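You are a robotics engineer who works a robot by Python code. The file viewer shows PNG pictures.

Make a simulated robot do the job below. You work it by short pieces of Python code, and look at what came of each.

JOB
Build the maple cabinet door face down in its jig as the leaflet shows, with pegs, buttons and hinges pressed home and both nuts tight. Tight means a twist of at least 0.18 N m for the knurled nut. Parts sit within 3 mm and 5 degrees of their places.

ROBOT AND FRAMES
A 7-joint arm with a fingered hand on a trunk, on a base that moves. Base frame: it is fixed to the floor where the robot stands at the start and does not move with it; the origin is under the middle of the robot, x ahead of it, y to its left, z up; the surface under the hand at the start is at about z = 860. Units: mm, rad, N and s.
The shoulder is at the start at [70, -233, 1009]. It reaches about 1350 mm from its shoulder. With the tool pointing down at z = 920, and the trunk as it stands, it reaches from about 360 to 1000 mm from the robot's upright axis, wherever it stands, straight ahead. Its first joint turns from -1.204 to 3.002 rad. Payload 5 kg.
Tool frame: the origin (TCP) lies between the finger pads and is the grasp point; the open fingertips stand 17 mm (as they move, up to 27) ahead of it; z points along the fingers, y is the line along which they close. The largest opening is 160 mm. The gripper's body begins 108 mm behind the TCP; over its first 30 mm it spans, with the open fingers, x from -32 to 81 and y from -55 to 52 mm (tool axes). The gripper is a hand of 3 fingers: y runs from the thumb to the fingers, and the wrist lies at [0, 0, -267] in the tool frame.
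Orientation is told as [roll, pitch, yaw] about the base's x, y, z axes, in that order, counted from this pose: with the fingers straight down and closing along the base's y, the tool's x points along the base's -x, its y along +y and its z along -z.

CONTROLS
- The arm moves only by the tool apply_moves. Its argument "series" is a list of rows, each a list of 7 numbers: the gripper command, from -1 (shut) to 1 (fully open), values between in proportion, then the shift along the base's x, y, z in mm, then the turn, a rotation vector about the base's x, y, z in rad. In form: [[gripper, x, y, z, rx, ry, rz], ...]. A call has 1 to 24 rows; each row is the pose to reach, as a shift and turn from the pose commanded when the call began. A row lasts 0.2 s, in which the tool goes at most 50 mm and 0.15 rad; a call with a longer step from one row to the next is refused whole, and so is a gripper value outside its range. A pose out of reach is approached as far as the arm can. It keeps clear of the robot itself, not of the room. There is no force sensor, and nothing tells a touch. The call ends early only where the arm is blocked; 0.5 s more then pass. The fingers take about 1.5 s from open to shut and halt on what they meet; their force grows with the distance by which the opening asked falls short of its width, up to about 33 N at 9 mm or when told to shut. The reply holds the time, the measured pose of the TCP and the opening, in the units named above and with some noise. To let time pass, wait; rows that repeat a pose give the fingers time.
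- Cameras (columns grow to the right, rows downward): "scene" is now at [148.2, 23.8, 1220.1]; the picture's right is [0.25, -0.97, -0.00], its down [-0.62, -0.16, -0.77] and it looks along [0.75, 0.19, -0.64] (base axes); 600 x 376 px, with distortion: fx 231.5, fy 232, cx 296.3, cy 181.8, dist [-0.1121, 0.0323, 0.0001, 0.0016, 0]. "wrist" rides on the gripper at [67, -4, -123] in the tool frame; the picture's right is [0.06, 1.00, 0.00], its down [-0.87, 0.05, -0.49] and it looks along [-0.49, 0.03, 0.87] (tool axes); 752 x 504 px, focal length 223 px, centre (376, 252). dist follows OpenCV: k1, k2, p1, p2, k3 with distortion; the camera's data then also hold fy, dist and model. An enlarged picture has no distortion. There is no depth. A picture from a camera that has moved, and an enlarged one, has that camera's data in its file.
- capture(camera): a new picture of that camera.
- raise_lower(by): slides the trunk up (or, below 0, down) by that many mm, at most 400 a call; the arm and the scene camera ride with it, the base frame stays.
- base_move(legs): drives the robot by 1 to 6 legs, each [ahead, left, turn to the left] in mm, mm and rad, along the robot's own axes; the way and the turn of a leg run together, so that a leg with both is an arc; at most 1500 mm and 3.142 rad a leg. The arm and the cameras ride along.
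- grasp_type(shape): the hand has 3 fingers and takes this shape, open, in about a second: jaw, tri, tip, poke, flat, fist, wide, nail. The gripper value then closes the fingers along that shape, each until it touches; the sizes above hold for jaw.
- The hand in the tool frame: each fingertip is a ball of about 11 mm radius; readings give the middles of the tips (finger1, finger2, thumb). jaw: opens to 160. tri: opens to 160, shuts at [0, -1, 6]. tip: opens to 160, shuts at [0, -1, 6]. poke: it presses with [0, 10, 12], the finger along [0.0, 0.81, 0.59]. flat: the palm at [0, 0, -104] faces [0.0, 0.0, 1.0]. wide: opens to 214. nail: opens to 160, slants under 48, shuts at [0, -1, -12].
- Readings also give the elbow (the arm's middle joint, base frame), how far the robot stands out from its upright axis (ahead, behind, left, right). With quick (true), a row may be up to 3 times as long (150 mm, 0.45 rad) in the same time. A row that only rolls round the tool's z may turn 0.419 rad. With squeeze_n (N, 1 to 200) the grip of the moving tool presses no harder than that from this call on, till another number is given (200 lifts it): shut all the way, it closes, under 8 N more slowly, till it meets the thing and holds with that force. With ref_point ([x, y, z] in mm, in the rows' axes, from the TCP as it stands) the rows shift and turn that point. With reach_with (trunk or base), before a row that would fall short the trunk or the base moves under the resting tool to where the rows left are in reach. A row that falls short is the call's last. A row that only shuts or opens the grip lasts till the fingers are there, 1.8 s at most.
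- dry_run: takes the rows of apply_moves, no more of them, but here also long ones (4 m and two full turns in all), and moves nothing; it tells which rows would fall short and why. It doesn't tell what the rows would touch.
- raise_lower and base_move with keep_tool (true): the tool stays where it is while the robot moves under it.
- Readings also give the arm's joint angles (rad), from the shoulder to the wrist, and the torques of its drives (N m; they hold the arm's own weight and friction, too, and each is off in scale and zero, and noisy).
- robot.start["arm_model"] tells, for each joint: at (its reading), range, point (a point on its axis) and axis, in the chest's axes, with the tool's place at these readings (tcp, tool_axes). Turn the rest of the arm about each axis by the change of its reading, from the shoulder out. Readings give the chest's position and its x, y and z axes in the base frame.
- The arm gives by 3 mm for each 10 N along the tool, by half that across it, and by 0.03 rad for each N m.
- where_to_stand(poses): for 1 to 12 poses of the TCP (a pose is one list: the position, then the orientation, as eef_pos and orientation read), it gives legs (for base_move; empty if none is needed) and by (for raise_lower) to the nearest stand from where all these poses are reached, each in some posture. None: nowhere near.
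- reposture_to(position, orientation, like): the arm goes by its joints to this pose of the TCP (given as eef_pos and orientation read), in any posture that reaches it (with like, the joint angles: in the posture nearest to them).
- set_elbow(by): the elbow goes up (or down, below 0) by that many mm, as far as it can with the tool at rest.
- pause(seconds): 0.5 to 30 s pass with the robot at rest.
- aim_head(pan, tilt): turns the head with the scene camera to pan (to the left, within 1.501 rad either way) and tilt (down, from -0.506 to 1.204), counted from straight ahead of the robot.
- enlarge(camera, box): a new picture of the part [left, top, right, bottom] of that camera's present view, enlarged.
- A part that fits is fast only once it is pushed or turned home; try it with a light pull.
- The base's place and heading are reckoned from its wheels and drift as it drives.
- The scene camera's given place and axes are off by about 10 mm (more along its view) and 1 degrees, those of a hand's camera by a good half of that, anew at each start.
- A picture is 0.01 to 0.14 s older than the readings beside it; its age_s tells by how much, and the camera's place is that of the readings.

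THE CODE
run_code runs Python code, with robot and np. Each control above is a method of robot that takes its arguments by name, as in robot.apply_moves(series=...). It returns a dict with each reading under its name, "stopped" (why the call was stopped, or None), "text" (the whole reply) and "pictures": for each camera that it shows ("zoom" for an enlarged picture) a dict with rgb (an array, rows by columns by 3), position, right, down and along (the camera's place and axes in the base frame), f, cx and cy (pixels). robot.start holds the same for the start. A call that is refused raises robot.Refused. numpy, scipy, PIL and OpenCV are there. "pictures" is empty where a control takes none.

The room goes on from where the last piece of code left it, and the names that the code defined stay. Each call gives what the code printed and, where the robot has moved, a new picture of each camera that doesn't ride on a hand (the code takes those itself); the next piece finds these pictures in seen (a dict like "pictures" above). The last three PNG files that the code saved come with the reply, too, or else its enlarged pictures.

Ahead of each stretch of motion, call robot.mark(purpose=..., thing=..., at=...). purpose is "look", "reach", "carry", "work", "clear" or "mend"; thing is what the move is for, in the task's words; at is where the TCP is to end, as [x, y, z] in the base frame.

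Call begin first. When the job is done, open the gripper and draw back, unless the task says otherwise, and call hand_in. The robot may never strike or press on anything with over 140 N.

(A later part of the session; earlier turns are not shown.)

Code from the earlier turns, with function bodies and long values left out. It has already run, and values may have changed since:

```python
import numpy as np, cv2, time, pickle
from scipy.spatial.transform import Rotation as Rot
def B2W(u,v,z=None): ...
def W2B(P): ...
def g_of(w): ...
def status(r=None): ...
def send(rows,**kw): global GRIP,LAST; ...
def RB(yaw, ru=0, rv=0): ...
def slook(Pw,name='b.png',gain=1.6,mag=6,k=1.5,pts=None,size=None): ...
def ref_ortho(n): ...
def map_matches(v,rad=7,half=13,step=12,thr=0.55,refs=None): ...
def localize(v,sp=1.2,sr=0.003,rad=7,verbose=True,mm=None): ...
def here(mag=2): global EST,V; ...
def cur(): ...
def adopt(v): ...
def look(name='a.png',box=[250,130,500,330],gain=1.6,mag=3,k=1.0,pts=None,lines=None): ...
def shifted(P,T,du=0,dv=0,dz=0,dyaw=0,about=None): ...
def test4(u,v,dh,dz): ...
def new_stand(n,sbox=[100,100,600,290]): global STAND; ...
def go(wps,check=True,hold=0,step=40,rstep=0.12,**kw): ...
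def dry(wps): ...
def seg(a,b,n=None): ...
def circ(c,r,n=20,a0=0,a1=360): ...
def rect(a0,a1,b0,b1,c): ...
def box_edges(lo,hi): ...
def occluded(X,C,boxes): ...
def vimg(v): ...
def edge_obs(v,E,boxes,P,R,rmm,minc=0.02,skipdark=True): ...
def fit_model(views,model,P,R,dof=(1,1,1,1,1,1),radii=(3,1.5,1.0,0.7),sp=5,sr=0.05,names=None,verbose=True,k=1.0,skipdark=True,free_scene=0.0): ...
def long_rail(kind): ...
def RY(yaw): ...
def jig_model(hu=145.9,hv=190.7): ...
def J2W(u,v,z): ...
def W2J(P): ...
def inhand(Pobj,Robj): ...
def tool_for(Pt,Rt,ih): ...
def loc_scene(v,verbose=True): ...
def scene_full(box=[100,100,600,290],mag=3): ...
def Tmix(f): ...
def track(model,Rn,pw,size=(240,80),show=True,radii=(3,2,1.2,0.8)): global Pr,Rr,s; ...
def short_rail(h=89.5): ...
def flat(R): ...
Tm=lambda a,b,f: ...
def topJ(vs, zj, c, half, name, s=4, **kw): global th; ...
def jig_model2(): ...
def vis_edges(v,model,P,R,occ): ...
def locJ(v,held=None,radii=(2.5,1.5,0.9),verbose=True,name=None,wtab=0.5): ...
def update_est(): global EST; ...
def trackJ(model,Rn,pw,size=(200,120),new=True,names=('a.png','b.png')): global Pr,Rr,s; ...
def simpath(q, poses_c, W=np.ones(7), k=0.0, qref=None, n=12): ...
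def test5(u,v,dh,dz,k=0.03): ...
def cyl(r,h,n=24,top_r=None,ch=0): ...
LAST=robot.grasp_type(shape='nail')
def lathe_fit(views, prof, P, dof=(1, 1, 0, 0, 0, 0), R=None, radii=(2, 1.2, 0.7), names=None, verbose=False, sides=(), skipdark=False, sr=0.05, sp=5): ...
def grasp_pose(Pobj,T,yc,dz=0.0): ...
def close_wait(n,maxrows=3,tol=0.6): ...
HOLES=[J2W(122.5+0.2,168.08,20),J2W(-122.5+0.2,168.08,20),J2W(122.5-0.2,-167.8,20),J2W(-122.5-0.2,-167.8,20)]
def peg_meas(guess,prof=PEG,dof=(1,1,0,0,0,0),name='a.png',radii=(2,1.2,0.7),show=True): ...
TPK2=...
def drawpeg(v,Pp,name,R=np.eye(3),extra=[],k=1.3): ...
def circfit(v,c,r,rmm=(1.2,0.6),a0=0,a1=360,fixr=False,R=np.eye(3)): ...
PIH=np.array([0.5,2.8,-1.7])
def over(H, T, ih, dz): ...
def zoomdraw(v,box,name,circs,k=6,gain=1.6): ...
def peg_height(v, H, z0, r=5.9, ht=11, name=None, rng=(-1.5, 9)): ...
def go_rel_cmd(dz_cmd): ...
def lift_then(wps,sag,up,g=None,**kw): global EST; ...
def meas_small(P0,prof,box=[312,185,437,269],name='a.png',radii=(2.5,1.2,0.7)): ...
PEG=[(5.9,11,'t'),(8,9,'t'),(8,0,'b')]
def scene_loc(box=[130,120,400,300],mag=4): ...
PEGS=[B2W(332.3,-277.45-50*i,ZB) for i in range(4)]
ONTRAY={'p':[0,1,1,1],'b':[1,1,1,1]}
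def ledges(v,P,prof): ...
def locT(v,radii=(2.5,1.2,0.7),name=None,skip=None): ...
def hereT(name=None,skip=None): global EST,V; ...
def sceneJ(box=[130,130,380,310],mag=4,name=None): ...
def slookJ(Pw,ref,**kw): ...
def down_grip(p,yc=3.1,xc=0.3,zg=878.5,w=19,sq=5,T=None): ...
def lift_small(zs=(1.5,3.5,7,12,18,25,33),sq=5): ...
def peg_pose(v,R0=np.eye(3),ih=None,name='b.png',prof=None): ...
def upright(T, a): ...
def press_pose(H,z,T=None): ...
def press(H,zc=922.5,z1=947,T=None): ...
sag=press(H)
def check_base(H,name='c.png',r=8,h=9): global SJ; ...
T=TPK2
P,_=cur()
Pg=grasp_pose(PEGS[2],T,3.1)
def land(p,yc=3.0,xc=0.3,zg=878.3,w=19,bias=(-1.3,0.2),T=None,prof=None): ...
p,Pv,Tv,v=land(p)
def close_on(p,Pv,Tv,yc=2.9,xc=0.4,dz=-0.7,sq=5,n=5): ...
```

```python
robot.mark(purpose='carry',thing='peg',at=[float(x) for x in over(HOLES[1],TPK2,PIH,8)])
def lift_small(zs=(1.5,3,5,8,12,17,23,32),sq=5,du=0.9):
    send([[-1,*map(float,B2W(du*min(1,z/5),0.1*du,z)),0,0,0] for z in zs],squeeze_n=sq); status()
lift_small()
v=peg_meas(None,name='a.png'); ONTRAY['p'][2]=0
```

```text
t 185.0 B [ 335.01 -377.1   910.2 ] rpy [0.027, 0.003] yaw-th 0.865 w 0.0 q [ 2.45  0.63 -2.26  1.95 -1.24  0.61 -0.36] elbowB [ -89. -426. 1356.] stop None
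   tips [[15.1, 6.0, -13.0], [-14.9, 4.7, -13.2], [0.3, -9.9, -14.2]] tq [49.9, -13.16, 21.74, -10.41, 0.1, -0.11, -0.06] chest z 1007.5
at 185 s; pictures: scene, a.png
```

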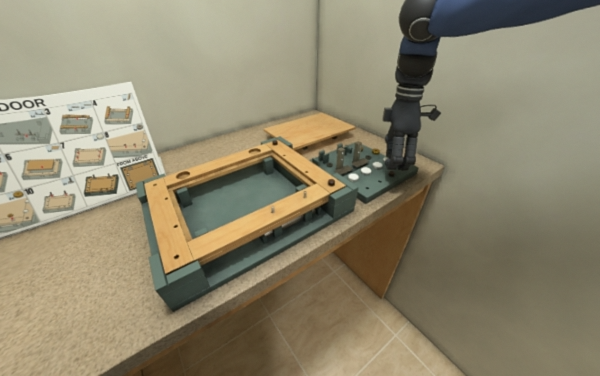

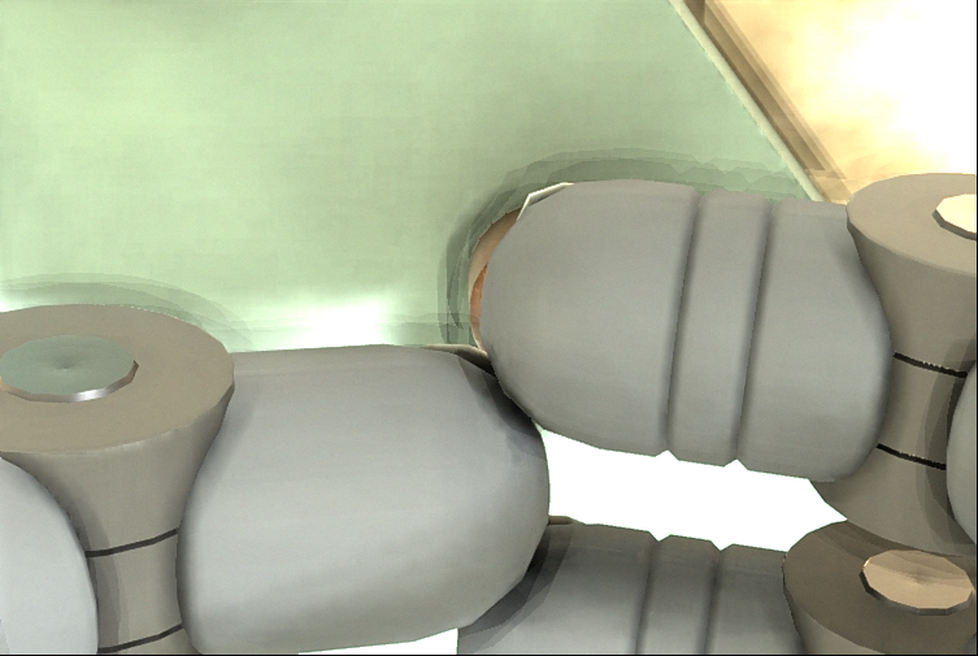

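```python
ONTRAY['p'][2]=1
robot.mark(purpose='mend',thing='peg',at=[float(x) for x in Pg])
hereT(); P,T=cur()
Pg=PEGS[2]-TPK2@np.array([0.3,3.0,0])+B2W(-0.5,0,0); Pg[2]=879.0
send([[g_of(19),0,0,-6,0,0,0]],squeeze_n=200); EST=(LAST['clock'],P+[0,0,-6],T,None)
go([(Pg+[0,0,10],TPK2,g_of(19),8),(Pg,TPK2,g_of(19),6)],hold=1)
hereT(); p,Pv,Tv,v=meas_small(PEGS[2],PEG)
```

```text
locT n 134 med 0.12 adj [-0.99  0.58  0.19  0.72  0.08  3.67] sd [0.27 0.2  0.24 1.22 1.73 0.81]
   HERE(T) B [ 335.89 -378.76  909.79] tilt [29.3  2.5] yaw-th 0.8682
t 187.4 B [ 332.13 -378.08  880.7 ] rpy [0.028, -0.004] yaw-th 0.862 w 18.9 q [ 2.42  0.65 -2.27  1.97 -1.21  0.57 -0.34] elbowB [ -83. -438. 1342.] stop None
   tips [[14.8, 19.6, -11.6], [-15.6, 19.5, -11.4], [0.0, -20.8, -13.5]] tq [47.53, -12.27, 20.12, -8.26, 0.55, 0.0, 0.03] chest z 1009.0
   locT n 147 med 0.17 adj [ 0.57 -0.66 -0.63  1.09 -0.22  3.63] sd [0.21 0.18 0.22 1.3  1.59 1.01]
   HERE(T) B [ 334.03 -378.89  880.34] tilt [30.9 -7.1] yaw-th 0.8687
   lathe n [74] med [0.09] B [ 332.33 -377.14  881.3 ] axis(B) [   0.    0. 1000.]
   in tool [-0.25  2.46 -0.88] TCP(B) [ 334.03 -378.89  880.34]
at 187 s; pictures: scene, a.png
```

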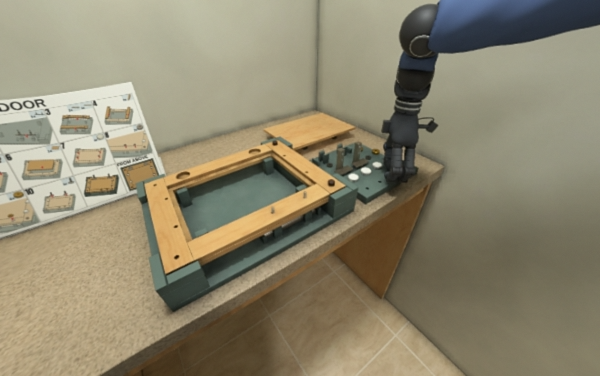

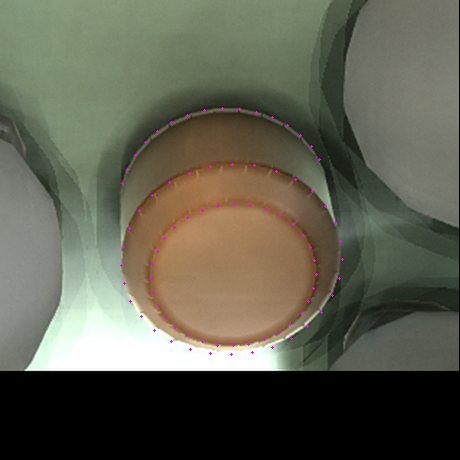

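```python
close_on(p,Pv,Tv,yc=2.8,xc=0.2,dz=0,sq=6,n=7)
v=peg_meas(None,name='b.png')
```

```text
t 188.9 B [ 332.63 -378.76  880.1 ] rpy [0.029, -0.006] yaw-th 0.865 w 3.7 q [ 2.42  0.65 -2.27  1.97 -1.21  0.57 -0.34] elbowB [ -83. -438. 1342.] stop None
   tips [[14.9, 9.9, -12.0], [-15.0, 9.0, -11.8], [-0.3, -15.2, -14.3]] tq [46.72, -12.56, 19.39, -7.71, 0.16, -0.12, 0.01] chest z 1009.0
at 189 s; pictures: scene, b.png
```

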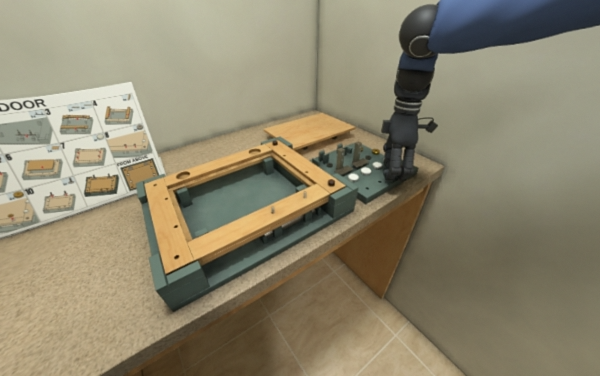

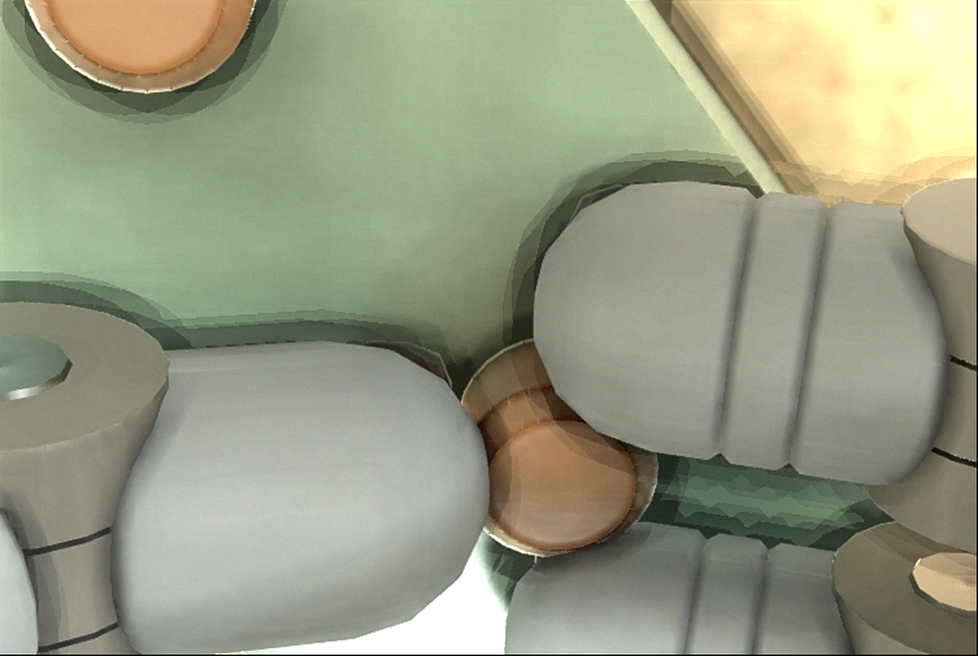

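```python
robot.mark(purpose='carry',thing='peg',at=[float(x) for x in over(HOLES[1],TPK2,PIH,8)])
send([[-1,0,0,2,0,0,0],[-1,0,0,4.5,0,0,0]],squeeze_n=6); status()
v=peg_meas(None,name='a.png')
```

```text
t 189.7 B [ 333.95 -378.76  883.7 ] rpy [0.029, -0.006] yaw-th 0.865 w 3.5 q [ 2.42  0.65 -2.27  1.97 -1.22  0.58 -0.35] elbowB [ -86. -437. 1343.] stop None
   tips [[14.9, 9.9, -12.0], [-15.0, 9.0, -11.8], [-0.3, -15.2, -14.3]] tq [50.1, -12.89, 21.06, -10.11, 0.19, -0.06, -0.04] chest z 1008.9
at 190 s; pictures: scene, a.png
```

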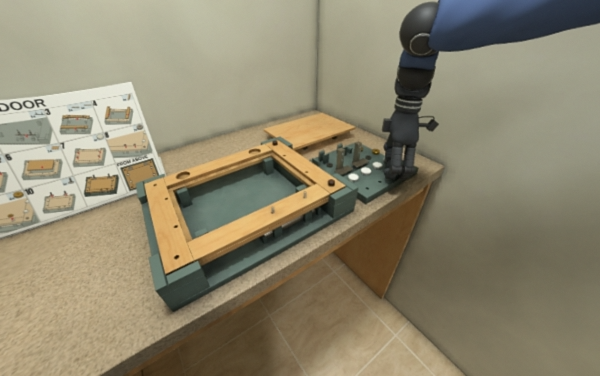

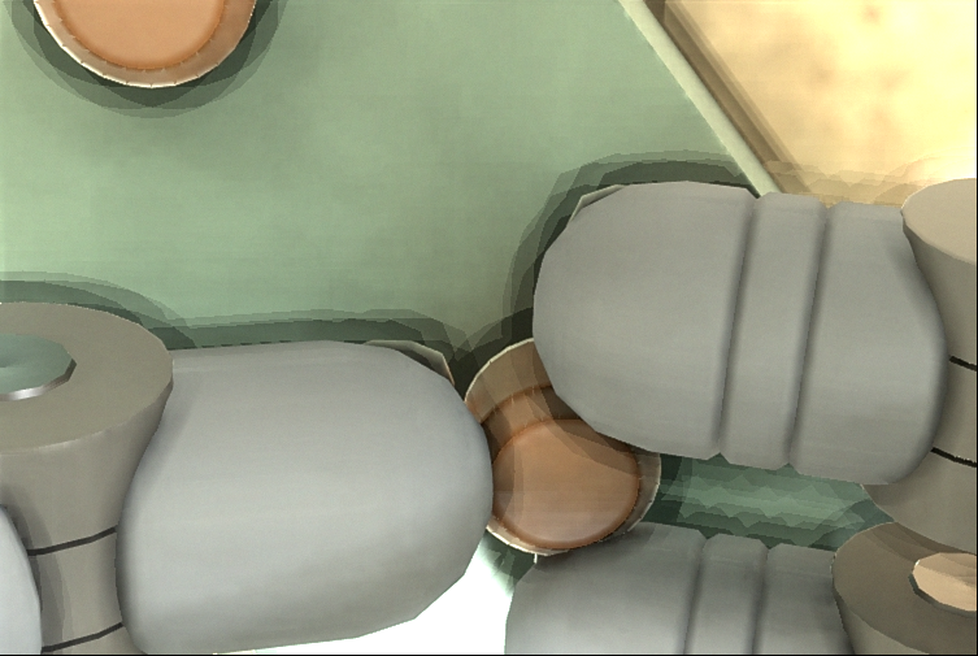

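```python
send([[-1,0,0,z,0,0,0] for z in (4,10,18,28)],squeeze_n=6); status()
v=peg_meas(None,name='a.png'); ONTRAY['p'][2]=0
```

```text
t 191.0 B [ 334.98 -378.61  912.5 ] rpy [0.029, -0.006] yaw-th 0.865 w 0.1 q [ 2.46  0.64 -2.27  1.95 -1.24  0.62 -0.37] elbowB [ -89. -426. 1358.] stop None
   tips [[15.6, 7.3, -12.8], [-14.8, 6.5, -13.2], [-0.2, -11.5, -15.5]] tq [49.44, -12.95, 20.51, -10.63, 0.07, -0.1, -0.02] chest z 1009.3
at 191 s; pictures: scene, a.png
```

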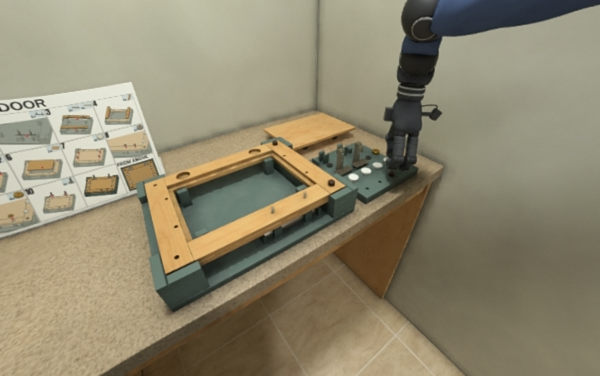

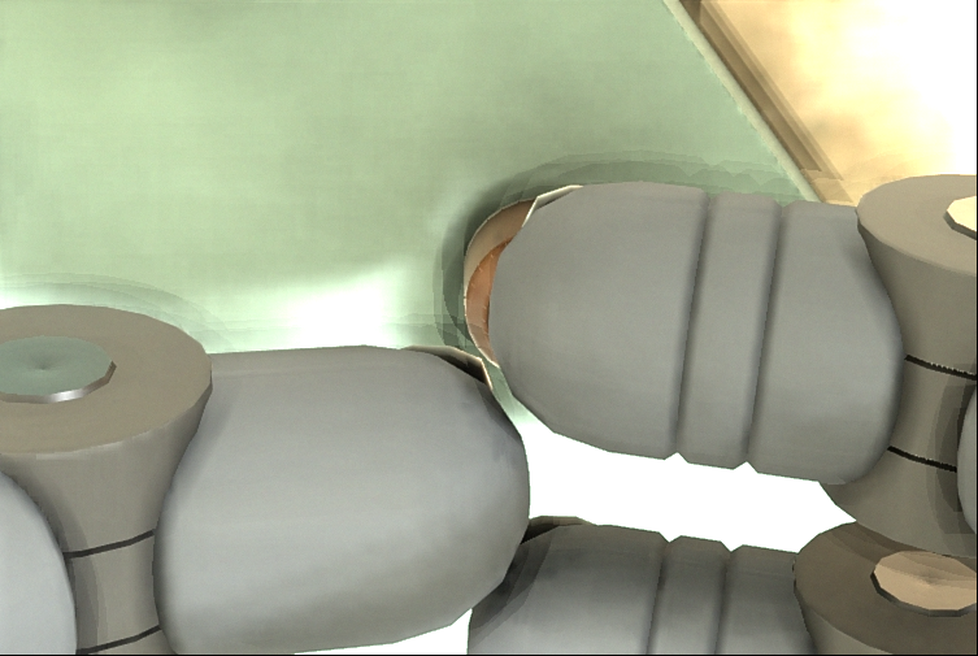

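```python
ONTRAY['p'][2]=1
hereT('a.png')
print(LAST['text'])
s=slook(PEGS[2],'c.png',gain=2)
```

```text
locT n 131 med 0.14 adj [-0.32 -0.54 -0.63  1.78  0.37  4.63] sd [0.27 0.21 0.25 1.26 1.7  0.86]
   HERE(T) B [ 334.79 -379.34  912.09] tilt [31.8 -9.2] yaw-th 0.8709
clock: 191.0
eef_pos: [387.8, -324.3, 912.5]
orientation: [0.029, -0.006, 1.015]
width: 0.1
shape: nail
fingertips: [[15.6, 7.3, -12.8], [-14.8, 6.5, -13.2], [-0.2, -11.5, -15.5]]
joint angles: [2.459, 0.637, -2.271, 1.95, -1.236, 0.62, -0.368]
joint torques: [49.44, -12.95, 20.51, -10.63, 0.07, -0.1, -0.02]
elbow: [-24.4, -434.5, 1358.2]
joints allow a turn about the tool's z of: [3.316, -2.618]
trunk travel left (down, up): [-399.0, 541.0]
robot x, y, heading: [-90.8, 224.4, -0.522]
stands out: [772.0, 280.0, 280.0, 646.0]
chest position: [-89.3, 222.8, 1009.3]
chest axes: [[0.8705, -0.4921, -0.0038], [0.4921, 0.8705, 0.0039], [0.0014, -0.0052, 1.0]]
head pan, tilt: [0.052, 0.621]
at 191 s; pictures: a.png, c.png
```

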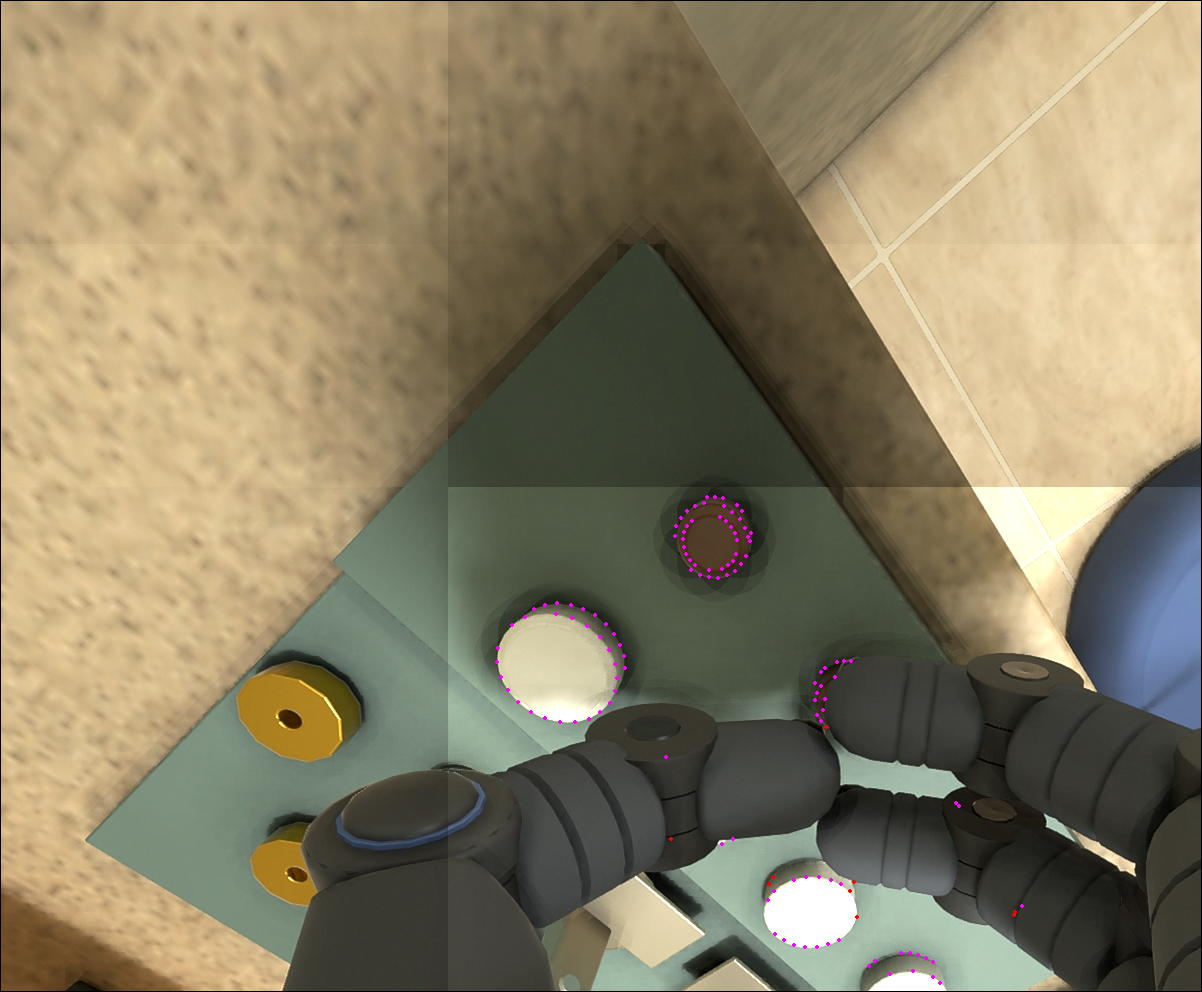

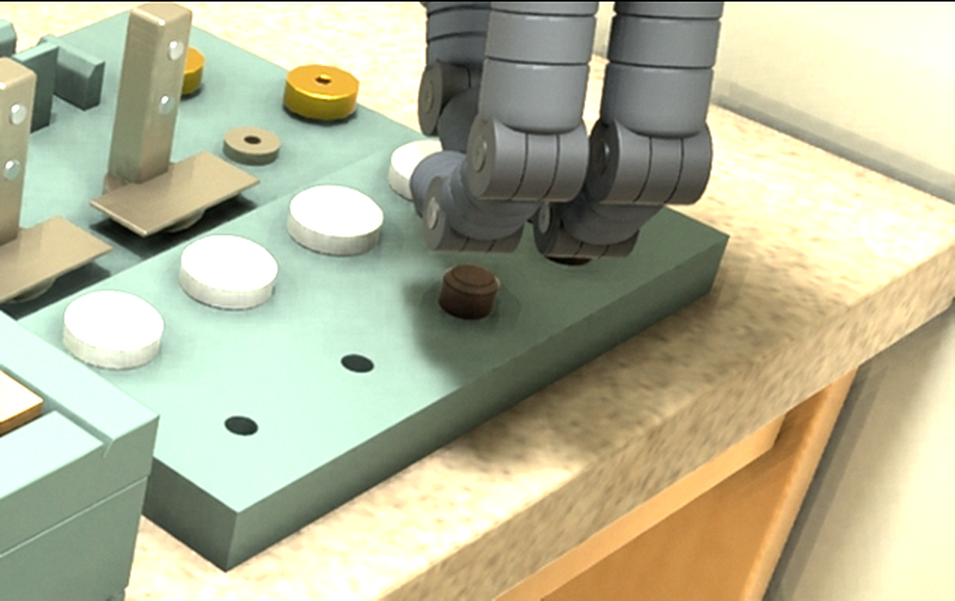

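```python
robot.mark(purpose='mend',thing='peg',at=[float(x) for x in Pg])
P,T=cur()
Pg=PEGS[2]-TPK2@np.array([0.3,2.9,0]); Pg[2]=878.8
send([[g_of(19),0,0,-6,0,0,0]],squeeze_n=200); EST=(LAST['clock'],P+[0,0,-6],T,None)
go([(Pg+[0,0,10],TPK2,g_of(19),8),(Pg,TPK2,g_of(19),6)],hold=1)
hereT(); p,Pv,Tv,v=meas_small(PEGS[2],PEG,name=None)
close_on(p,Pv,Tv,yc=2.8,xc=0.2,dz=0,sq=6,n=6)
hereT(); v=peg_meas(None,name='a.png')
send([[-1,0,0,1,0,0,0],[-1,0,0,2.5,0,0,0],[-1,0,0,3.5,0,0,0]],squeeze_n=13); status()
hereT(); v=peg_meas(None,name='b.png')
```

```text
t 193.0 B [ 333.06 -377.31  879.8 ] rpy [0.029, 0.001] yaw-th 0.875 w 18.2 q [ 2.43  0.64 -2.29  1.97 -1.2   0.57 -0.35] elbowB [ -87. -433. 1344.] stop None
   tips [[15.3, 19.3, -11.8], [-14.9, 20.2, -11.9], [0.4, -21.7, -13.9]] tq [45.67, -12.09, 18.41, -7.5, 0.2, 0.08, -0.05] chest z 1008.6
   locT n 149 med 0.14 adj [-0.    0.3  -0.37  0.8   0.17  4.25] sd [0.21 0.2  0.2  1.47 1.61 1.02]
   HERE(T) B [ 334.13 -378.87  880.19] tilt [28.6  0.1] yaw-th 0.8789
   lathe n [70] med [0.07] B [ 332.23 -377.58  881.3 ] axis(B) [   0.    0. 1000.]
   in tool [ 0.22  2.32 -1.04] TCP(B) [ 334.13 -378.87  880.19]
t 194.5 B [ 334.74 -378.88  879.9 ] rpy [0.031, 0.001] yaw-th 0.875 w 4.3 q [ 2.43  0.64 -2.29  1.97 -1.2   0.57 -0.35] elbowB [ -87. -433. 1344.] stop None
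   tips [[15.6, 10.2, -12.0], [-15.5, 10.7, -12.0], [-0.4, -14.8, -15.1]] tq [45.72, -12.95, 18.87, -7.5, 0.17, -0.08, -0.07] chest z 1008.5
   locT n 150 med 0.12 adj [0.16 0.02 0.93 0.75 1.41 5.78] sd [0.22 0.19 0.2  1.37 1.63 0.91]
   HERE(T) B [ 334.09 -379.17  880.2 ] tilt [30.8  1.7] yaw-th 0.8822
t 195.4 B [ 334.28 -378.6   881.3 ] rpy [0.033, 0.001] yaw-th 0.875 w 0.1 q [ 2.43  0.64 -2.28  1.97 -1.21  0.58 -0.35] elbowB [ -81. -431. 1347.] stop None
   tips [[15.2, 8.0, -11.4], [-14.9, 9.5, -12.3], [0.0, -13.9, -14.5]] tq [50.16, -12.63, 21.05, -9.92, 0.12, -0.11, -0.03] chest z 1008.8
   locT n 130 med 0.14 adj [-0.33 -0.88 -0.69  2.71  0.38  2.62] sd [0.21 0.18 0.2  1.32 1.6  0.89]
   HERE(T) B [ 334.84 -379.19  881.05] tilt [33.4 -0.5] yaw-th 0.8782
at 195 s; pictures: scene, a.png, b.png
```

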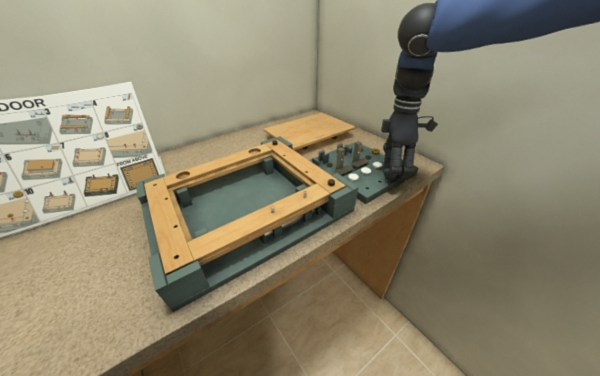

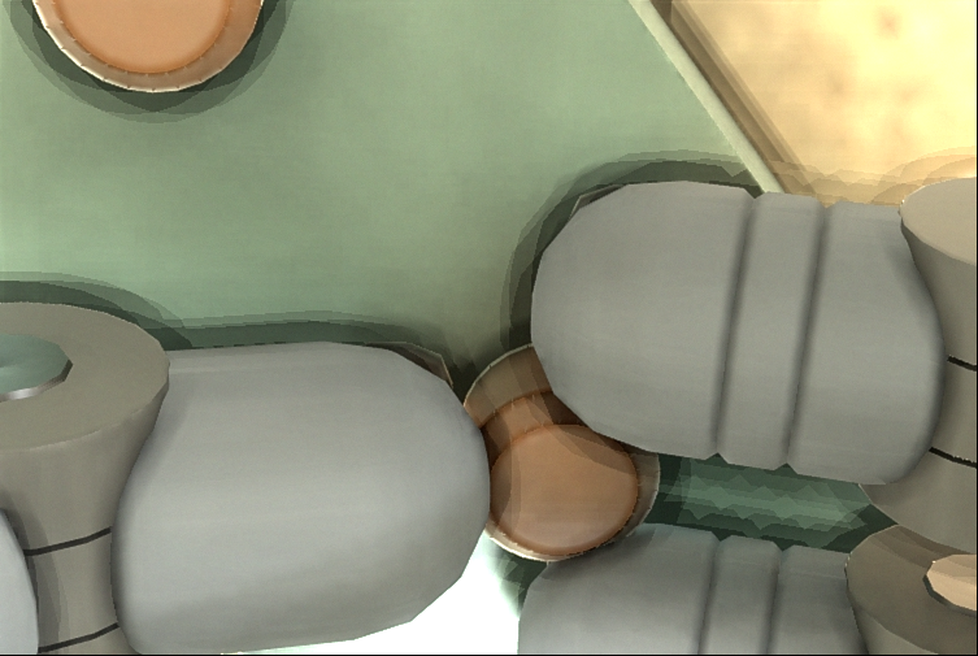

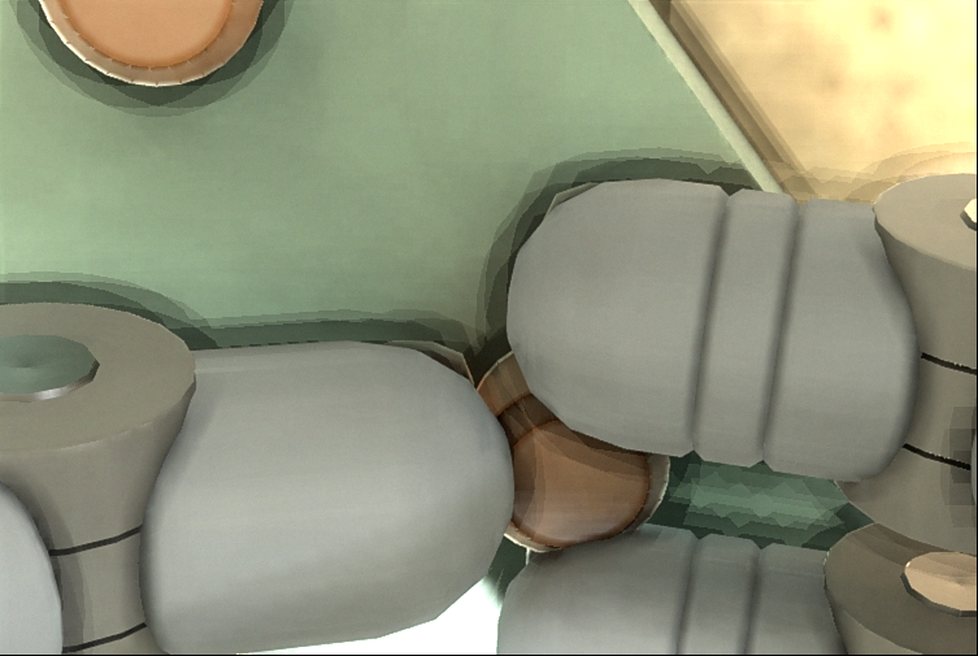

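```python
send([[g_of(11),0,0,-1,0,0,0],[g_of(11),0,0,-3.2,0,0,0]],squeeze_n=5)
send([[-1,0,0,-0.1*(i%2),0,0,0] for i in range(5)],squeeze_n=5); status()
hereT(); v=peg_meas(None,name='a.png')
send([[-1,0,0,z,0,0,0] for z in (1.5,3,5,7.5,10)]); status()
hereT(skip=('p',2)); v=peg_meas(None,name='b.png')
```

```text
t 197.4 B [ 334.13 -379.59  879.9 ] rpy [0.03, 0.004] yaw-th 0.874 w 4.4 q [ 2.42  0.64 -2.28  1.97 -1.21  0.57 -0.35] elbowB [ -78. -434. 1348.] stop None
   tips [[14.5, 11.7, -11.9], [-15.6, 11.8, -11.8], [0.0, -12.5, -13.8]] tq [46.17, -12.36, 18.25, -7.41, 0.24, -0.08, -0.09] chest z 1008.9
   locT n 137 med 0.12 adj [ 1.17 -0.14 -0.49 -0.31 -1.21  4.13] sd [0.21 0.2  0.2  1.52 1.65 0.94]
   HERE(T) B [ 335.39 -379.17  878.97] tilt [28.9  3.1] yaw-th 0.8801
t 198.9 B [ 334.49 -378.54  888.  ] rpy [0.031, 0.002] yaw-th 0.874 w 0.5 q [ 2.43  0.64 -2.28  1.97 -1.22  0.58 -0.36] elbowB [ -82. -431. 1348.] stop None
   tips [[15.2, 9.1, -13.2], [-14.7, 9.9, -12.6], [0.2, -11.7, -14.1]] tq [50.39, -12.84, 21.22, -9.37, 0.13, 0.08, 0.0] chest z 1008.9
   locT n 110 med 0.12 adj [0.39 0.03 0.51 0.49 0.03 5.88] sd [0.2  0.19 0.24 1.32 1.54 0.85]
   HERE(T) B [ 333.89 -379.3   888.13] tilt [32.2  1.2] yaw-th 0.8822
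at 199 s; pictures: scene, a.png, b.png
```

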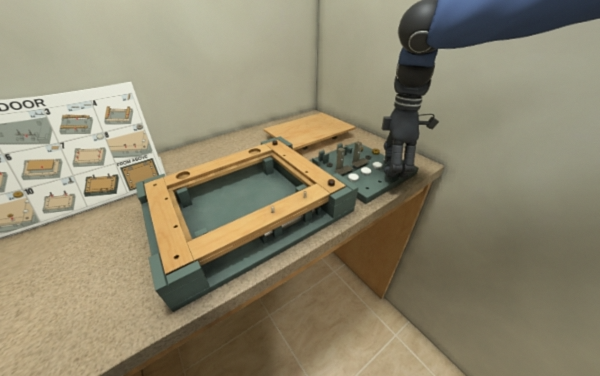

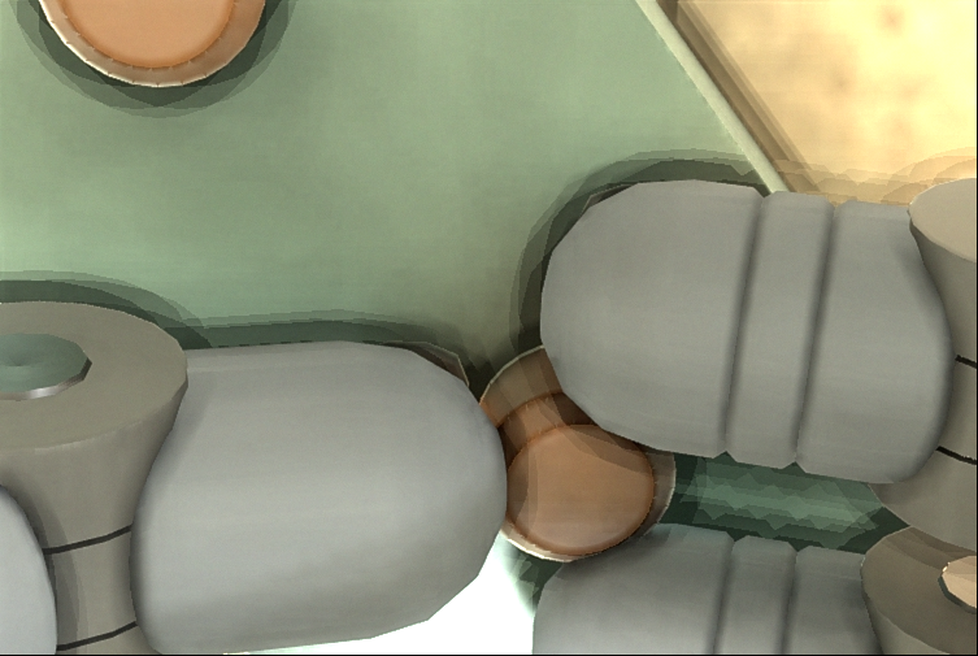

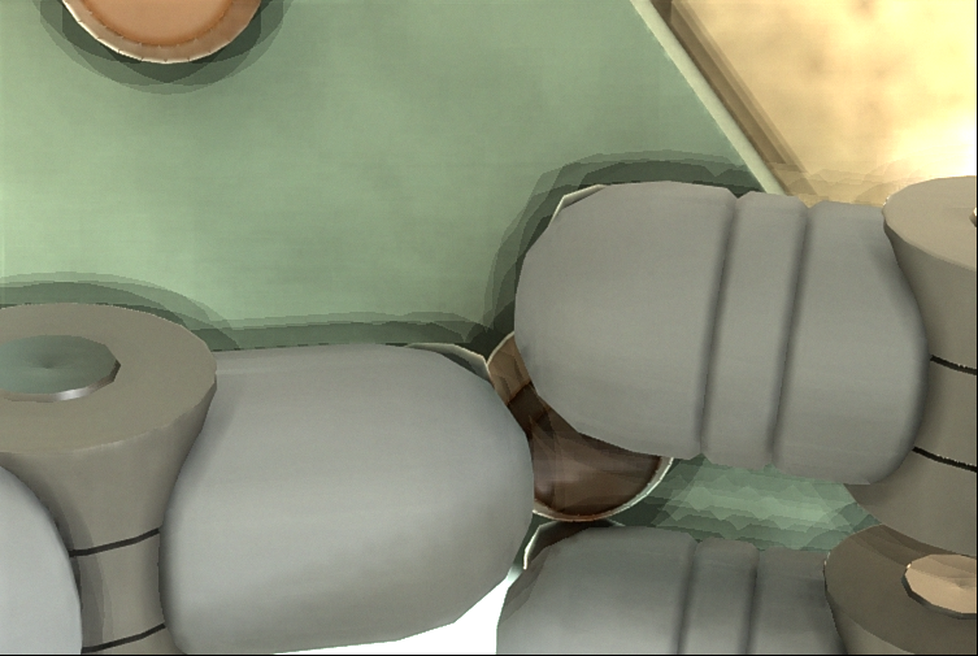

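```python
P,T=cur(); P=P.copy(); print(W2B(P))
Pg=PEGS[2]-TPK2@np.array([0.4,2.7,0]); Pg[2]=879.6
send([[g_of(15),0,0,0,0,0,0]],squeeze_n=200); EST=(LAST['clock'],P,T,None)
go([(Pg,T,g_of(15),4)],hold=1)
hereT(); p,Pv,Tv,v=meas_small(PEGS[2],PEG,name='c.png')
```

```text
[ 333.89 -379.3   888.13]
t 201.3 B [ 334.86 -378.09  878.8 ] rpy [0.028, 0.002] yaw-th 0.873 w 14.3 q [ 2.42  0.64 -2.28  1.97 -1.21  0.57 -0.35] elbowB [ -81. -433. 1345.] stop None
   tips [[15.3, 18.3, -11.3], [-14.9, 18.0, -12.2], [-0.4, -19.5, -14.7]] tq [48.04, -11.47, 20.28, -7.99, 0.32, -0.02, 0.08] chest z 1008.9
   locT n 123 med 0.18 adj [ 0.39  0.82 -1.56  0.2  -0.54  0.18] sd [0.22 0.21 0.21 1.54 1.71 1.14]
   HERE(T) B [ 336.52 -378.76  879.03] tilt [29.7  1.3] yaw-th 0.8751
   lathe n [68] med [0.1] B [ 331.85 -377.33  881.3 ] axis(B) [   0.    0. 1000.]
   in tool [ 1.9   4.56 -2.14] TCP(B) [ 336.52 -378.76  879.03]
at 201 s; pictures: scene, c.png
```

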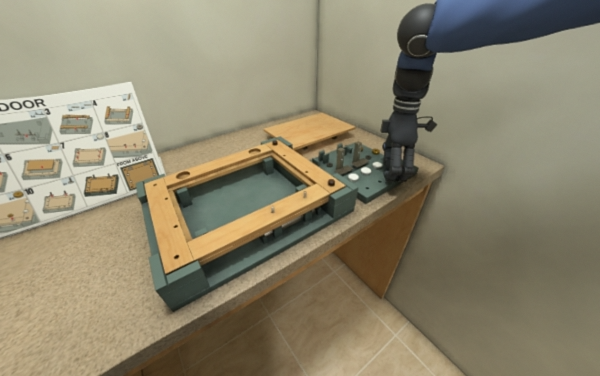

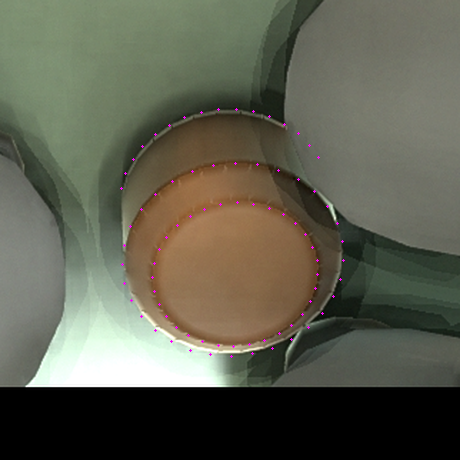

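```python
P,T=cur(); TJ=RB(0.873)
Pg=PEGS[2]-TJ@np.array([0.3,2.7,0]); Pg[2]=899.0
robot.mark(purpose='mend',thing='peg',at=[float(x) for x in Pg])
go([(P+[0,0,14],T,g_of(20),10),(Pg+[0,0,26],TJ,g_of(40),20)])
LAST=robot.grasp_type(shape='jaw'); GRIP=1.0; status()
go([(Pg+[0,0,22],TJ,g_of(60),3),(Pg+[0,0,17],TJ,g_of(22),2),(Pg+[0,0,4],TJ,g_of(20),5)],hold=2)
hereT('a.png'); p,Pv,Tv,v=meas_small(PEGS[2],PEG,box=[312,165,437,249],name='c.png')
s=slook(PEGS[2],'b.png',gain=2)
```

```text
t 202.8 B [ 333.6  -376.38  926.4 ] rpy [0.001, 0.002] yaw-th 0.873 w 36.7 q [ 2.48  0.64 -2.26  1.96 -1.24  0.61 -0.37] elbowB [ -95. -423. 1364.] stop None
   tips [[15.1, 30.2, -10.8], [-15.0, 29.2, -11.5], [0.6, -32.0, -13.2]] tq [48.65, -13.32, 20.41, -10.68, 0.17, -0.15, -0.06] chest z 1009.2
t 203.7 B [ 333.49 -376.46  926.8 ] rpy [-0.002, 0.003] yaw-th 0.872 w 153.8 q [ 2.48  0.64 -2.26  1.96 -1.25  0.61 -0.37] elbowB [ -95. -423. 1364.] stop None
   tips [[14.7, 90.4, 5.7], [-14.8, 88.9, 5.9], [0.2, -88.1, 6.8]] tq [48.81, -13.16, 20.57, -10.33, 0.21, -0.16, -0.03] chest z 1009.2
t 206.5 B [ 335.56 -382.84  907.  ] rpy [-0.031, 0.003] yaw-th 0.871 w 46.9 q [ 2.47  0.65 -2.27  1.98 -1.22  0.55 -0.34] elbowB [ -98. -426. 1356.] stop None
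   tips [[14.5, 21.5, 6.0], [-15.3, 21.1, 5.8], [-0.6, -48.2, 5.6]] tq [35.93, -12.49, 13.15, -1.88, -0.24, 1.78, -0.04] chest z 1008.6
   locT n 63 med 0.15 adj [-0.7  -0.39 -2.24  1.42  1.34 -2.13] sd [0.28 0.25 0.28 1.6  1.78 1.01]
   HERE(T) B [ 337.07 -382.2   904.4 ] tilt [-30.8  -0. ] yaw-th 0.8696
   lathe n [34] med [0.08] B [ 335.03 -378.13  881.3 ] axis(B) [   0.    0. 1000.]
   in tool [-1.79  4.89 22.97] TCP(B) [ 337.07 -382.2   904.4 ]
at 208 s; pictures: scene, a.png, c.png, b.png
```

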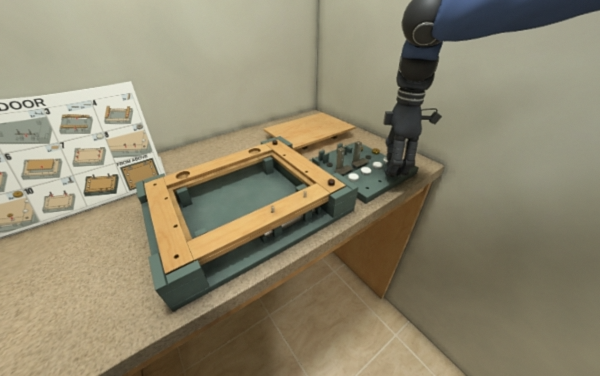

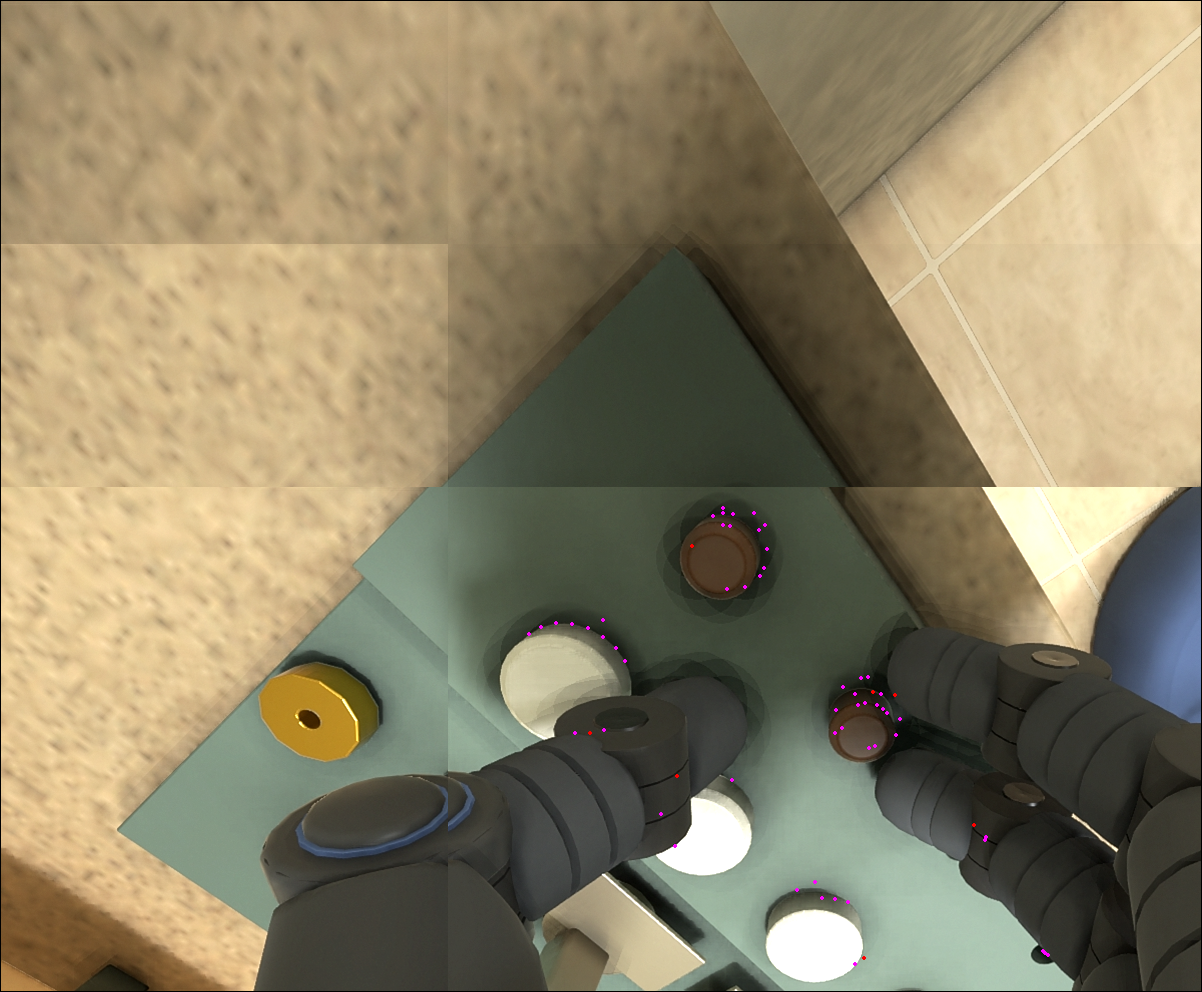

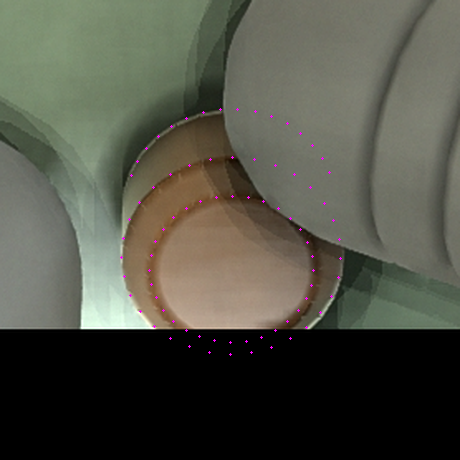

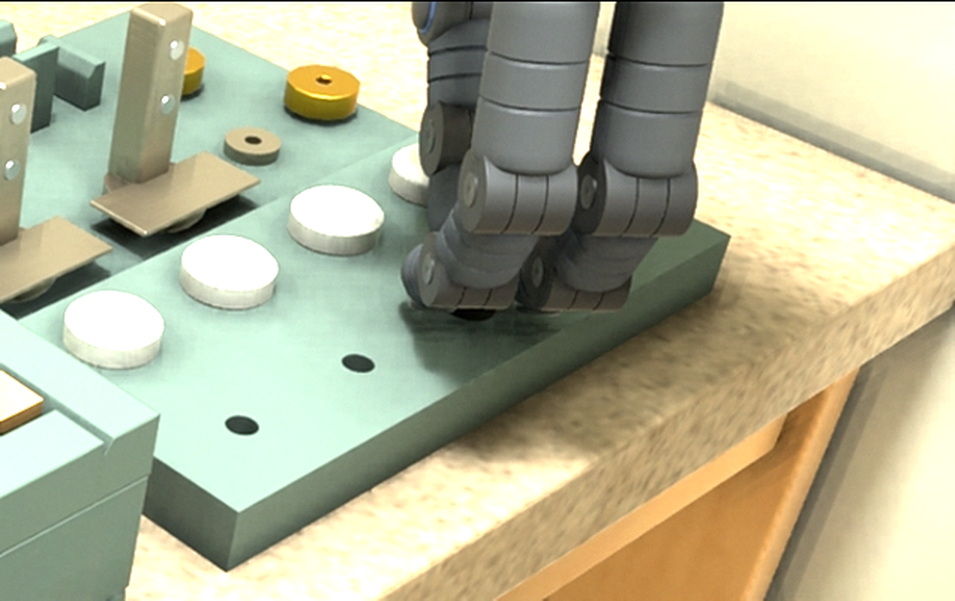

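```python
send([[g_of(20),0,0,10,0,0,0],[g_of(20),0,0,18,0,0,0],[g_of(20),0,0,18.1,0,0,0],[g_of(20),0,0,18,0,0,0]]); status()
hereT('a.png'); p,Pv,Tv,v=meas_small(PEGS[2],PEG,box=[312,165,437,249],name='c.png')
```

```text
t 208.8 B [ 333.99 -380.48  920.4 ] rpy [0.0, 0.002] yaw-th 0.871 w 20.3 q [ 2.48  0.64 -2.26  1.96 -1.24  0.6  -0.37] elbowB [ -96. -425. 1362.] stop None
   tips [[15.6, 20.9, 7.1], [-14.7, 20.7, 7.7], [0.2, -21.6, 4.7]] tq [48.33, -12.97, 20.74, -10.29, 0.2, -0.2, 0.0] chest z 1008.5
   locT n 140 med 0.19 adj [ 0.44 -0.55  0.9  -1.19 -0.6   4.97] sd [0.3  0.23 0.29 1.46 1.76 0.78]
   HERE(T) B [ 333.77 -381.18  921.37] tilt [-0.2  1.9] yaw-th 0.8801
   lathe n [58] med [0.11] B [ 331.01 -377.5   881.3 ] axis(B) [   0.    0. 1000.]
   in tool [-1.15  4.48 40.07] TCP(B) [ 333.77 -381.18  921.37]
at 209 s; pictures: scene, a.png, c.png
```

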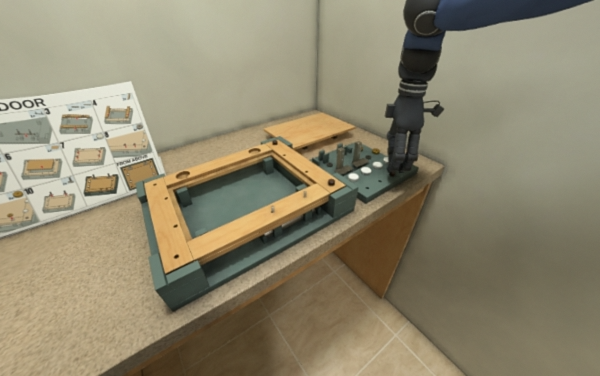

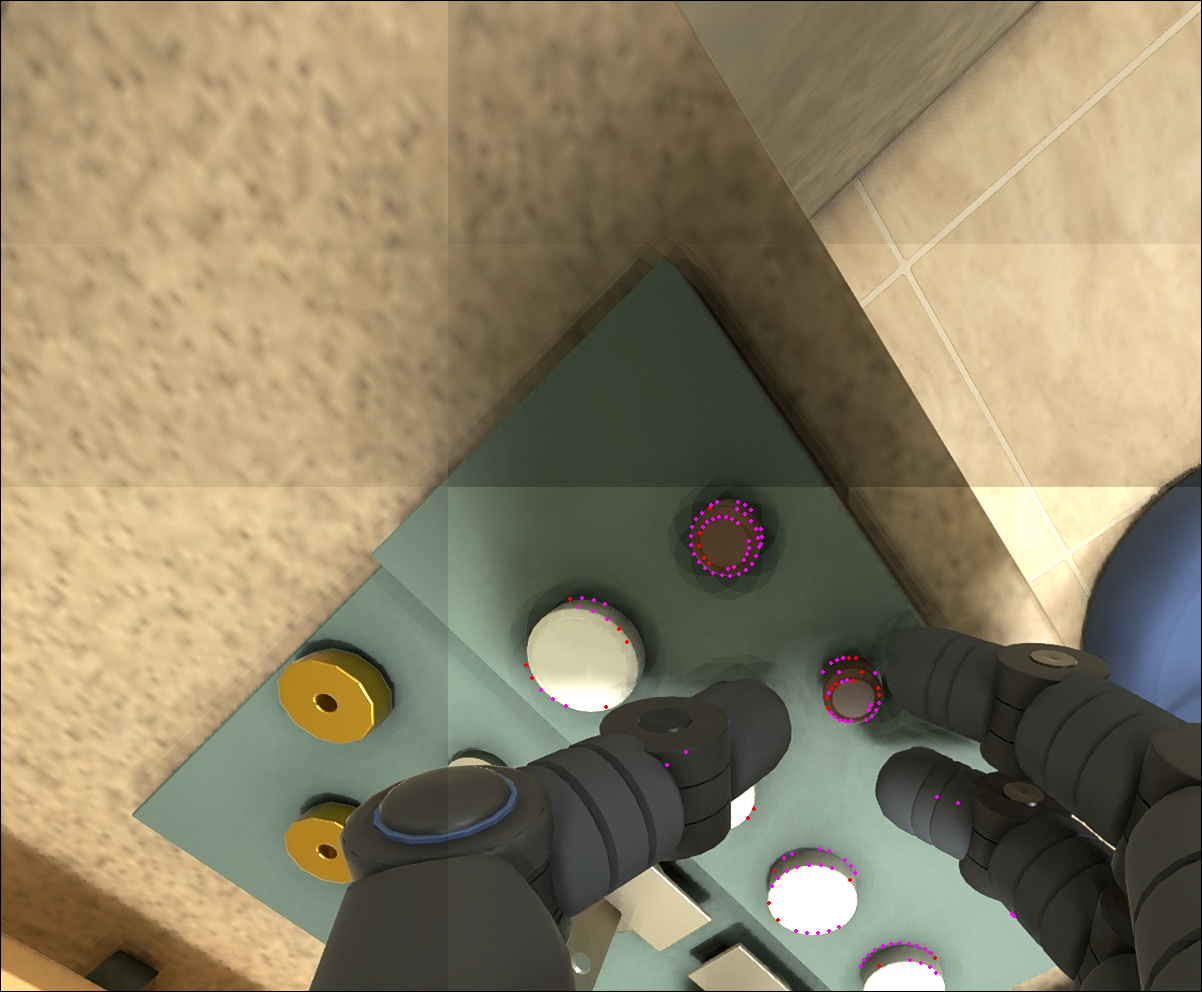

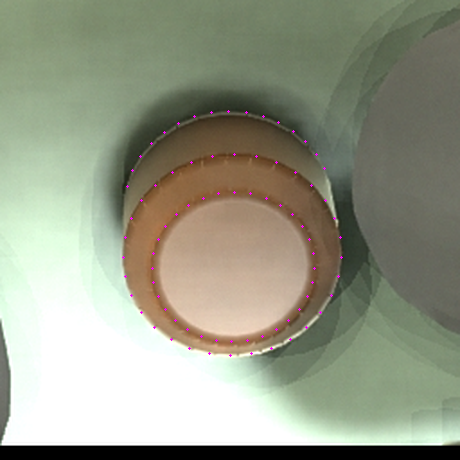

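```python
TJ=Rot.from_rotvec(TJ[:,0]*0).as_matrix()@TPK2
Pg=(p*0.5+PEGS[2]*0.5)-TJ@np.array([0.3,2.7,17]); Pg[2]=900.3
go([(Pg+[0,0,10],TJ,g_of(20),8),(Pg,TJ,g_of(20),5)],hold=2)
hereT('a.png',skip=('b',3)); p,Pv,Tv,v=meas_small(PEGS[2],PEG,box=[312,175,437,259],name='c.png')
v=peg_meas(None,name='b.png')
```

```text
t 210.3 B [ 335.14 -378.94  900.2 ] rpy [0.023, 0.002] yaw-th 0.864 w 20.4 q [ 2.45  0.64 -2.27  1.96 -1.23  0.6  -0.35] elbowB [ -88. -428. 1354.] stop None
   tips [[15.6, 20.9, 7.1], [-14.7, 20.7, 7.7], [0.4, -22.1, 4.0]] tq [45.46, -12.23, 18.41, -7.19, 0.23, 0.13, 0.06] chest z 1008.2
   locT n 121 med 0.12 adj [0.12 0.57 2.   0.46 0.64 2.56] sd [0.24 0.18 0.25 1.32 1.6  0.74]
   HERE(T) B [ 335.35 -379.49  901.14] tilt [24.5  1.5] yaw-th 0.8685
   lathe n [69] med [0.13] B [ 331.4  -377.62  881.3 ] axis(B) [   0.    0. 1000.]
   in tool [ 1.1   3.74 19.94] TCP(B) [ 335.35 -379.49  901.14]
at 210 s; pictures: scene, a.png, c.png, b.png
```

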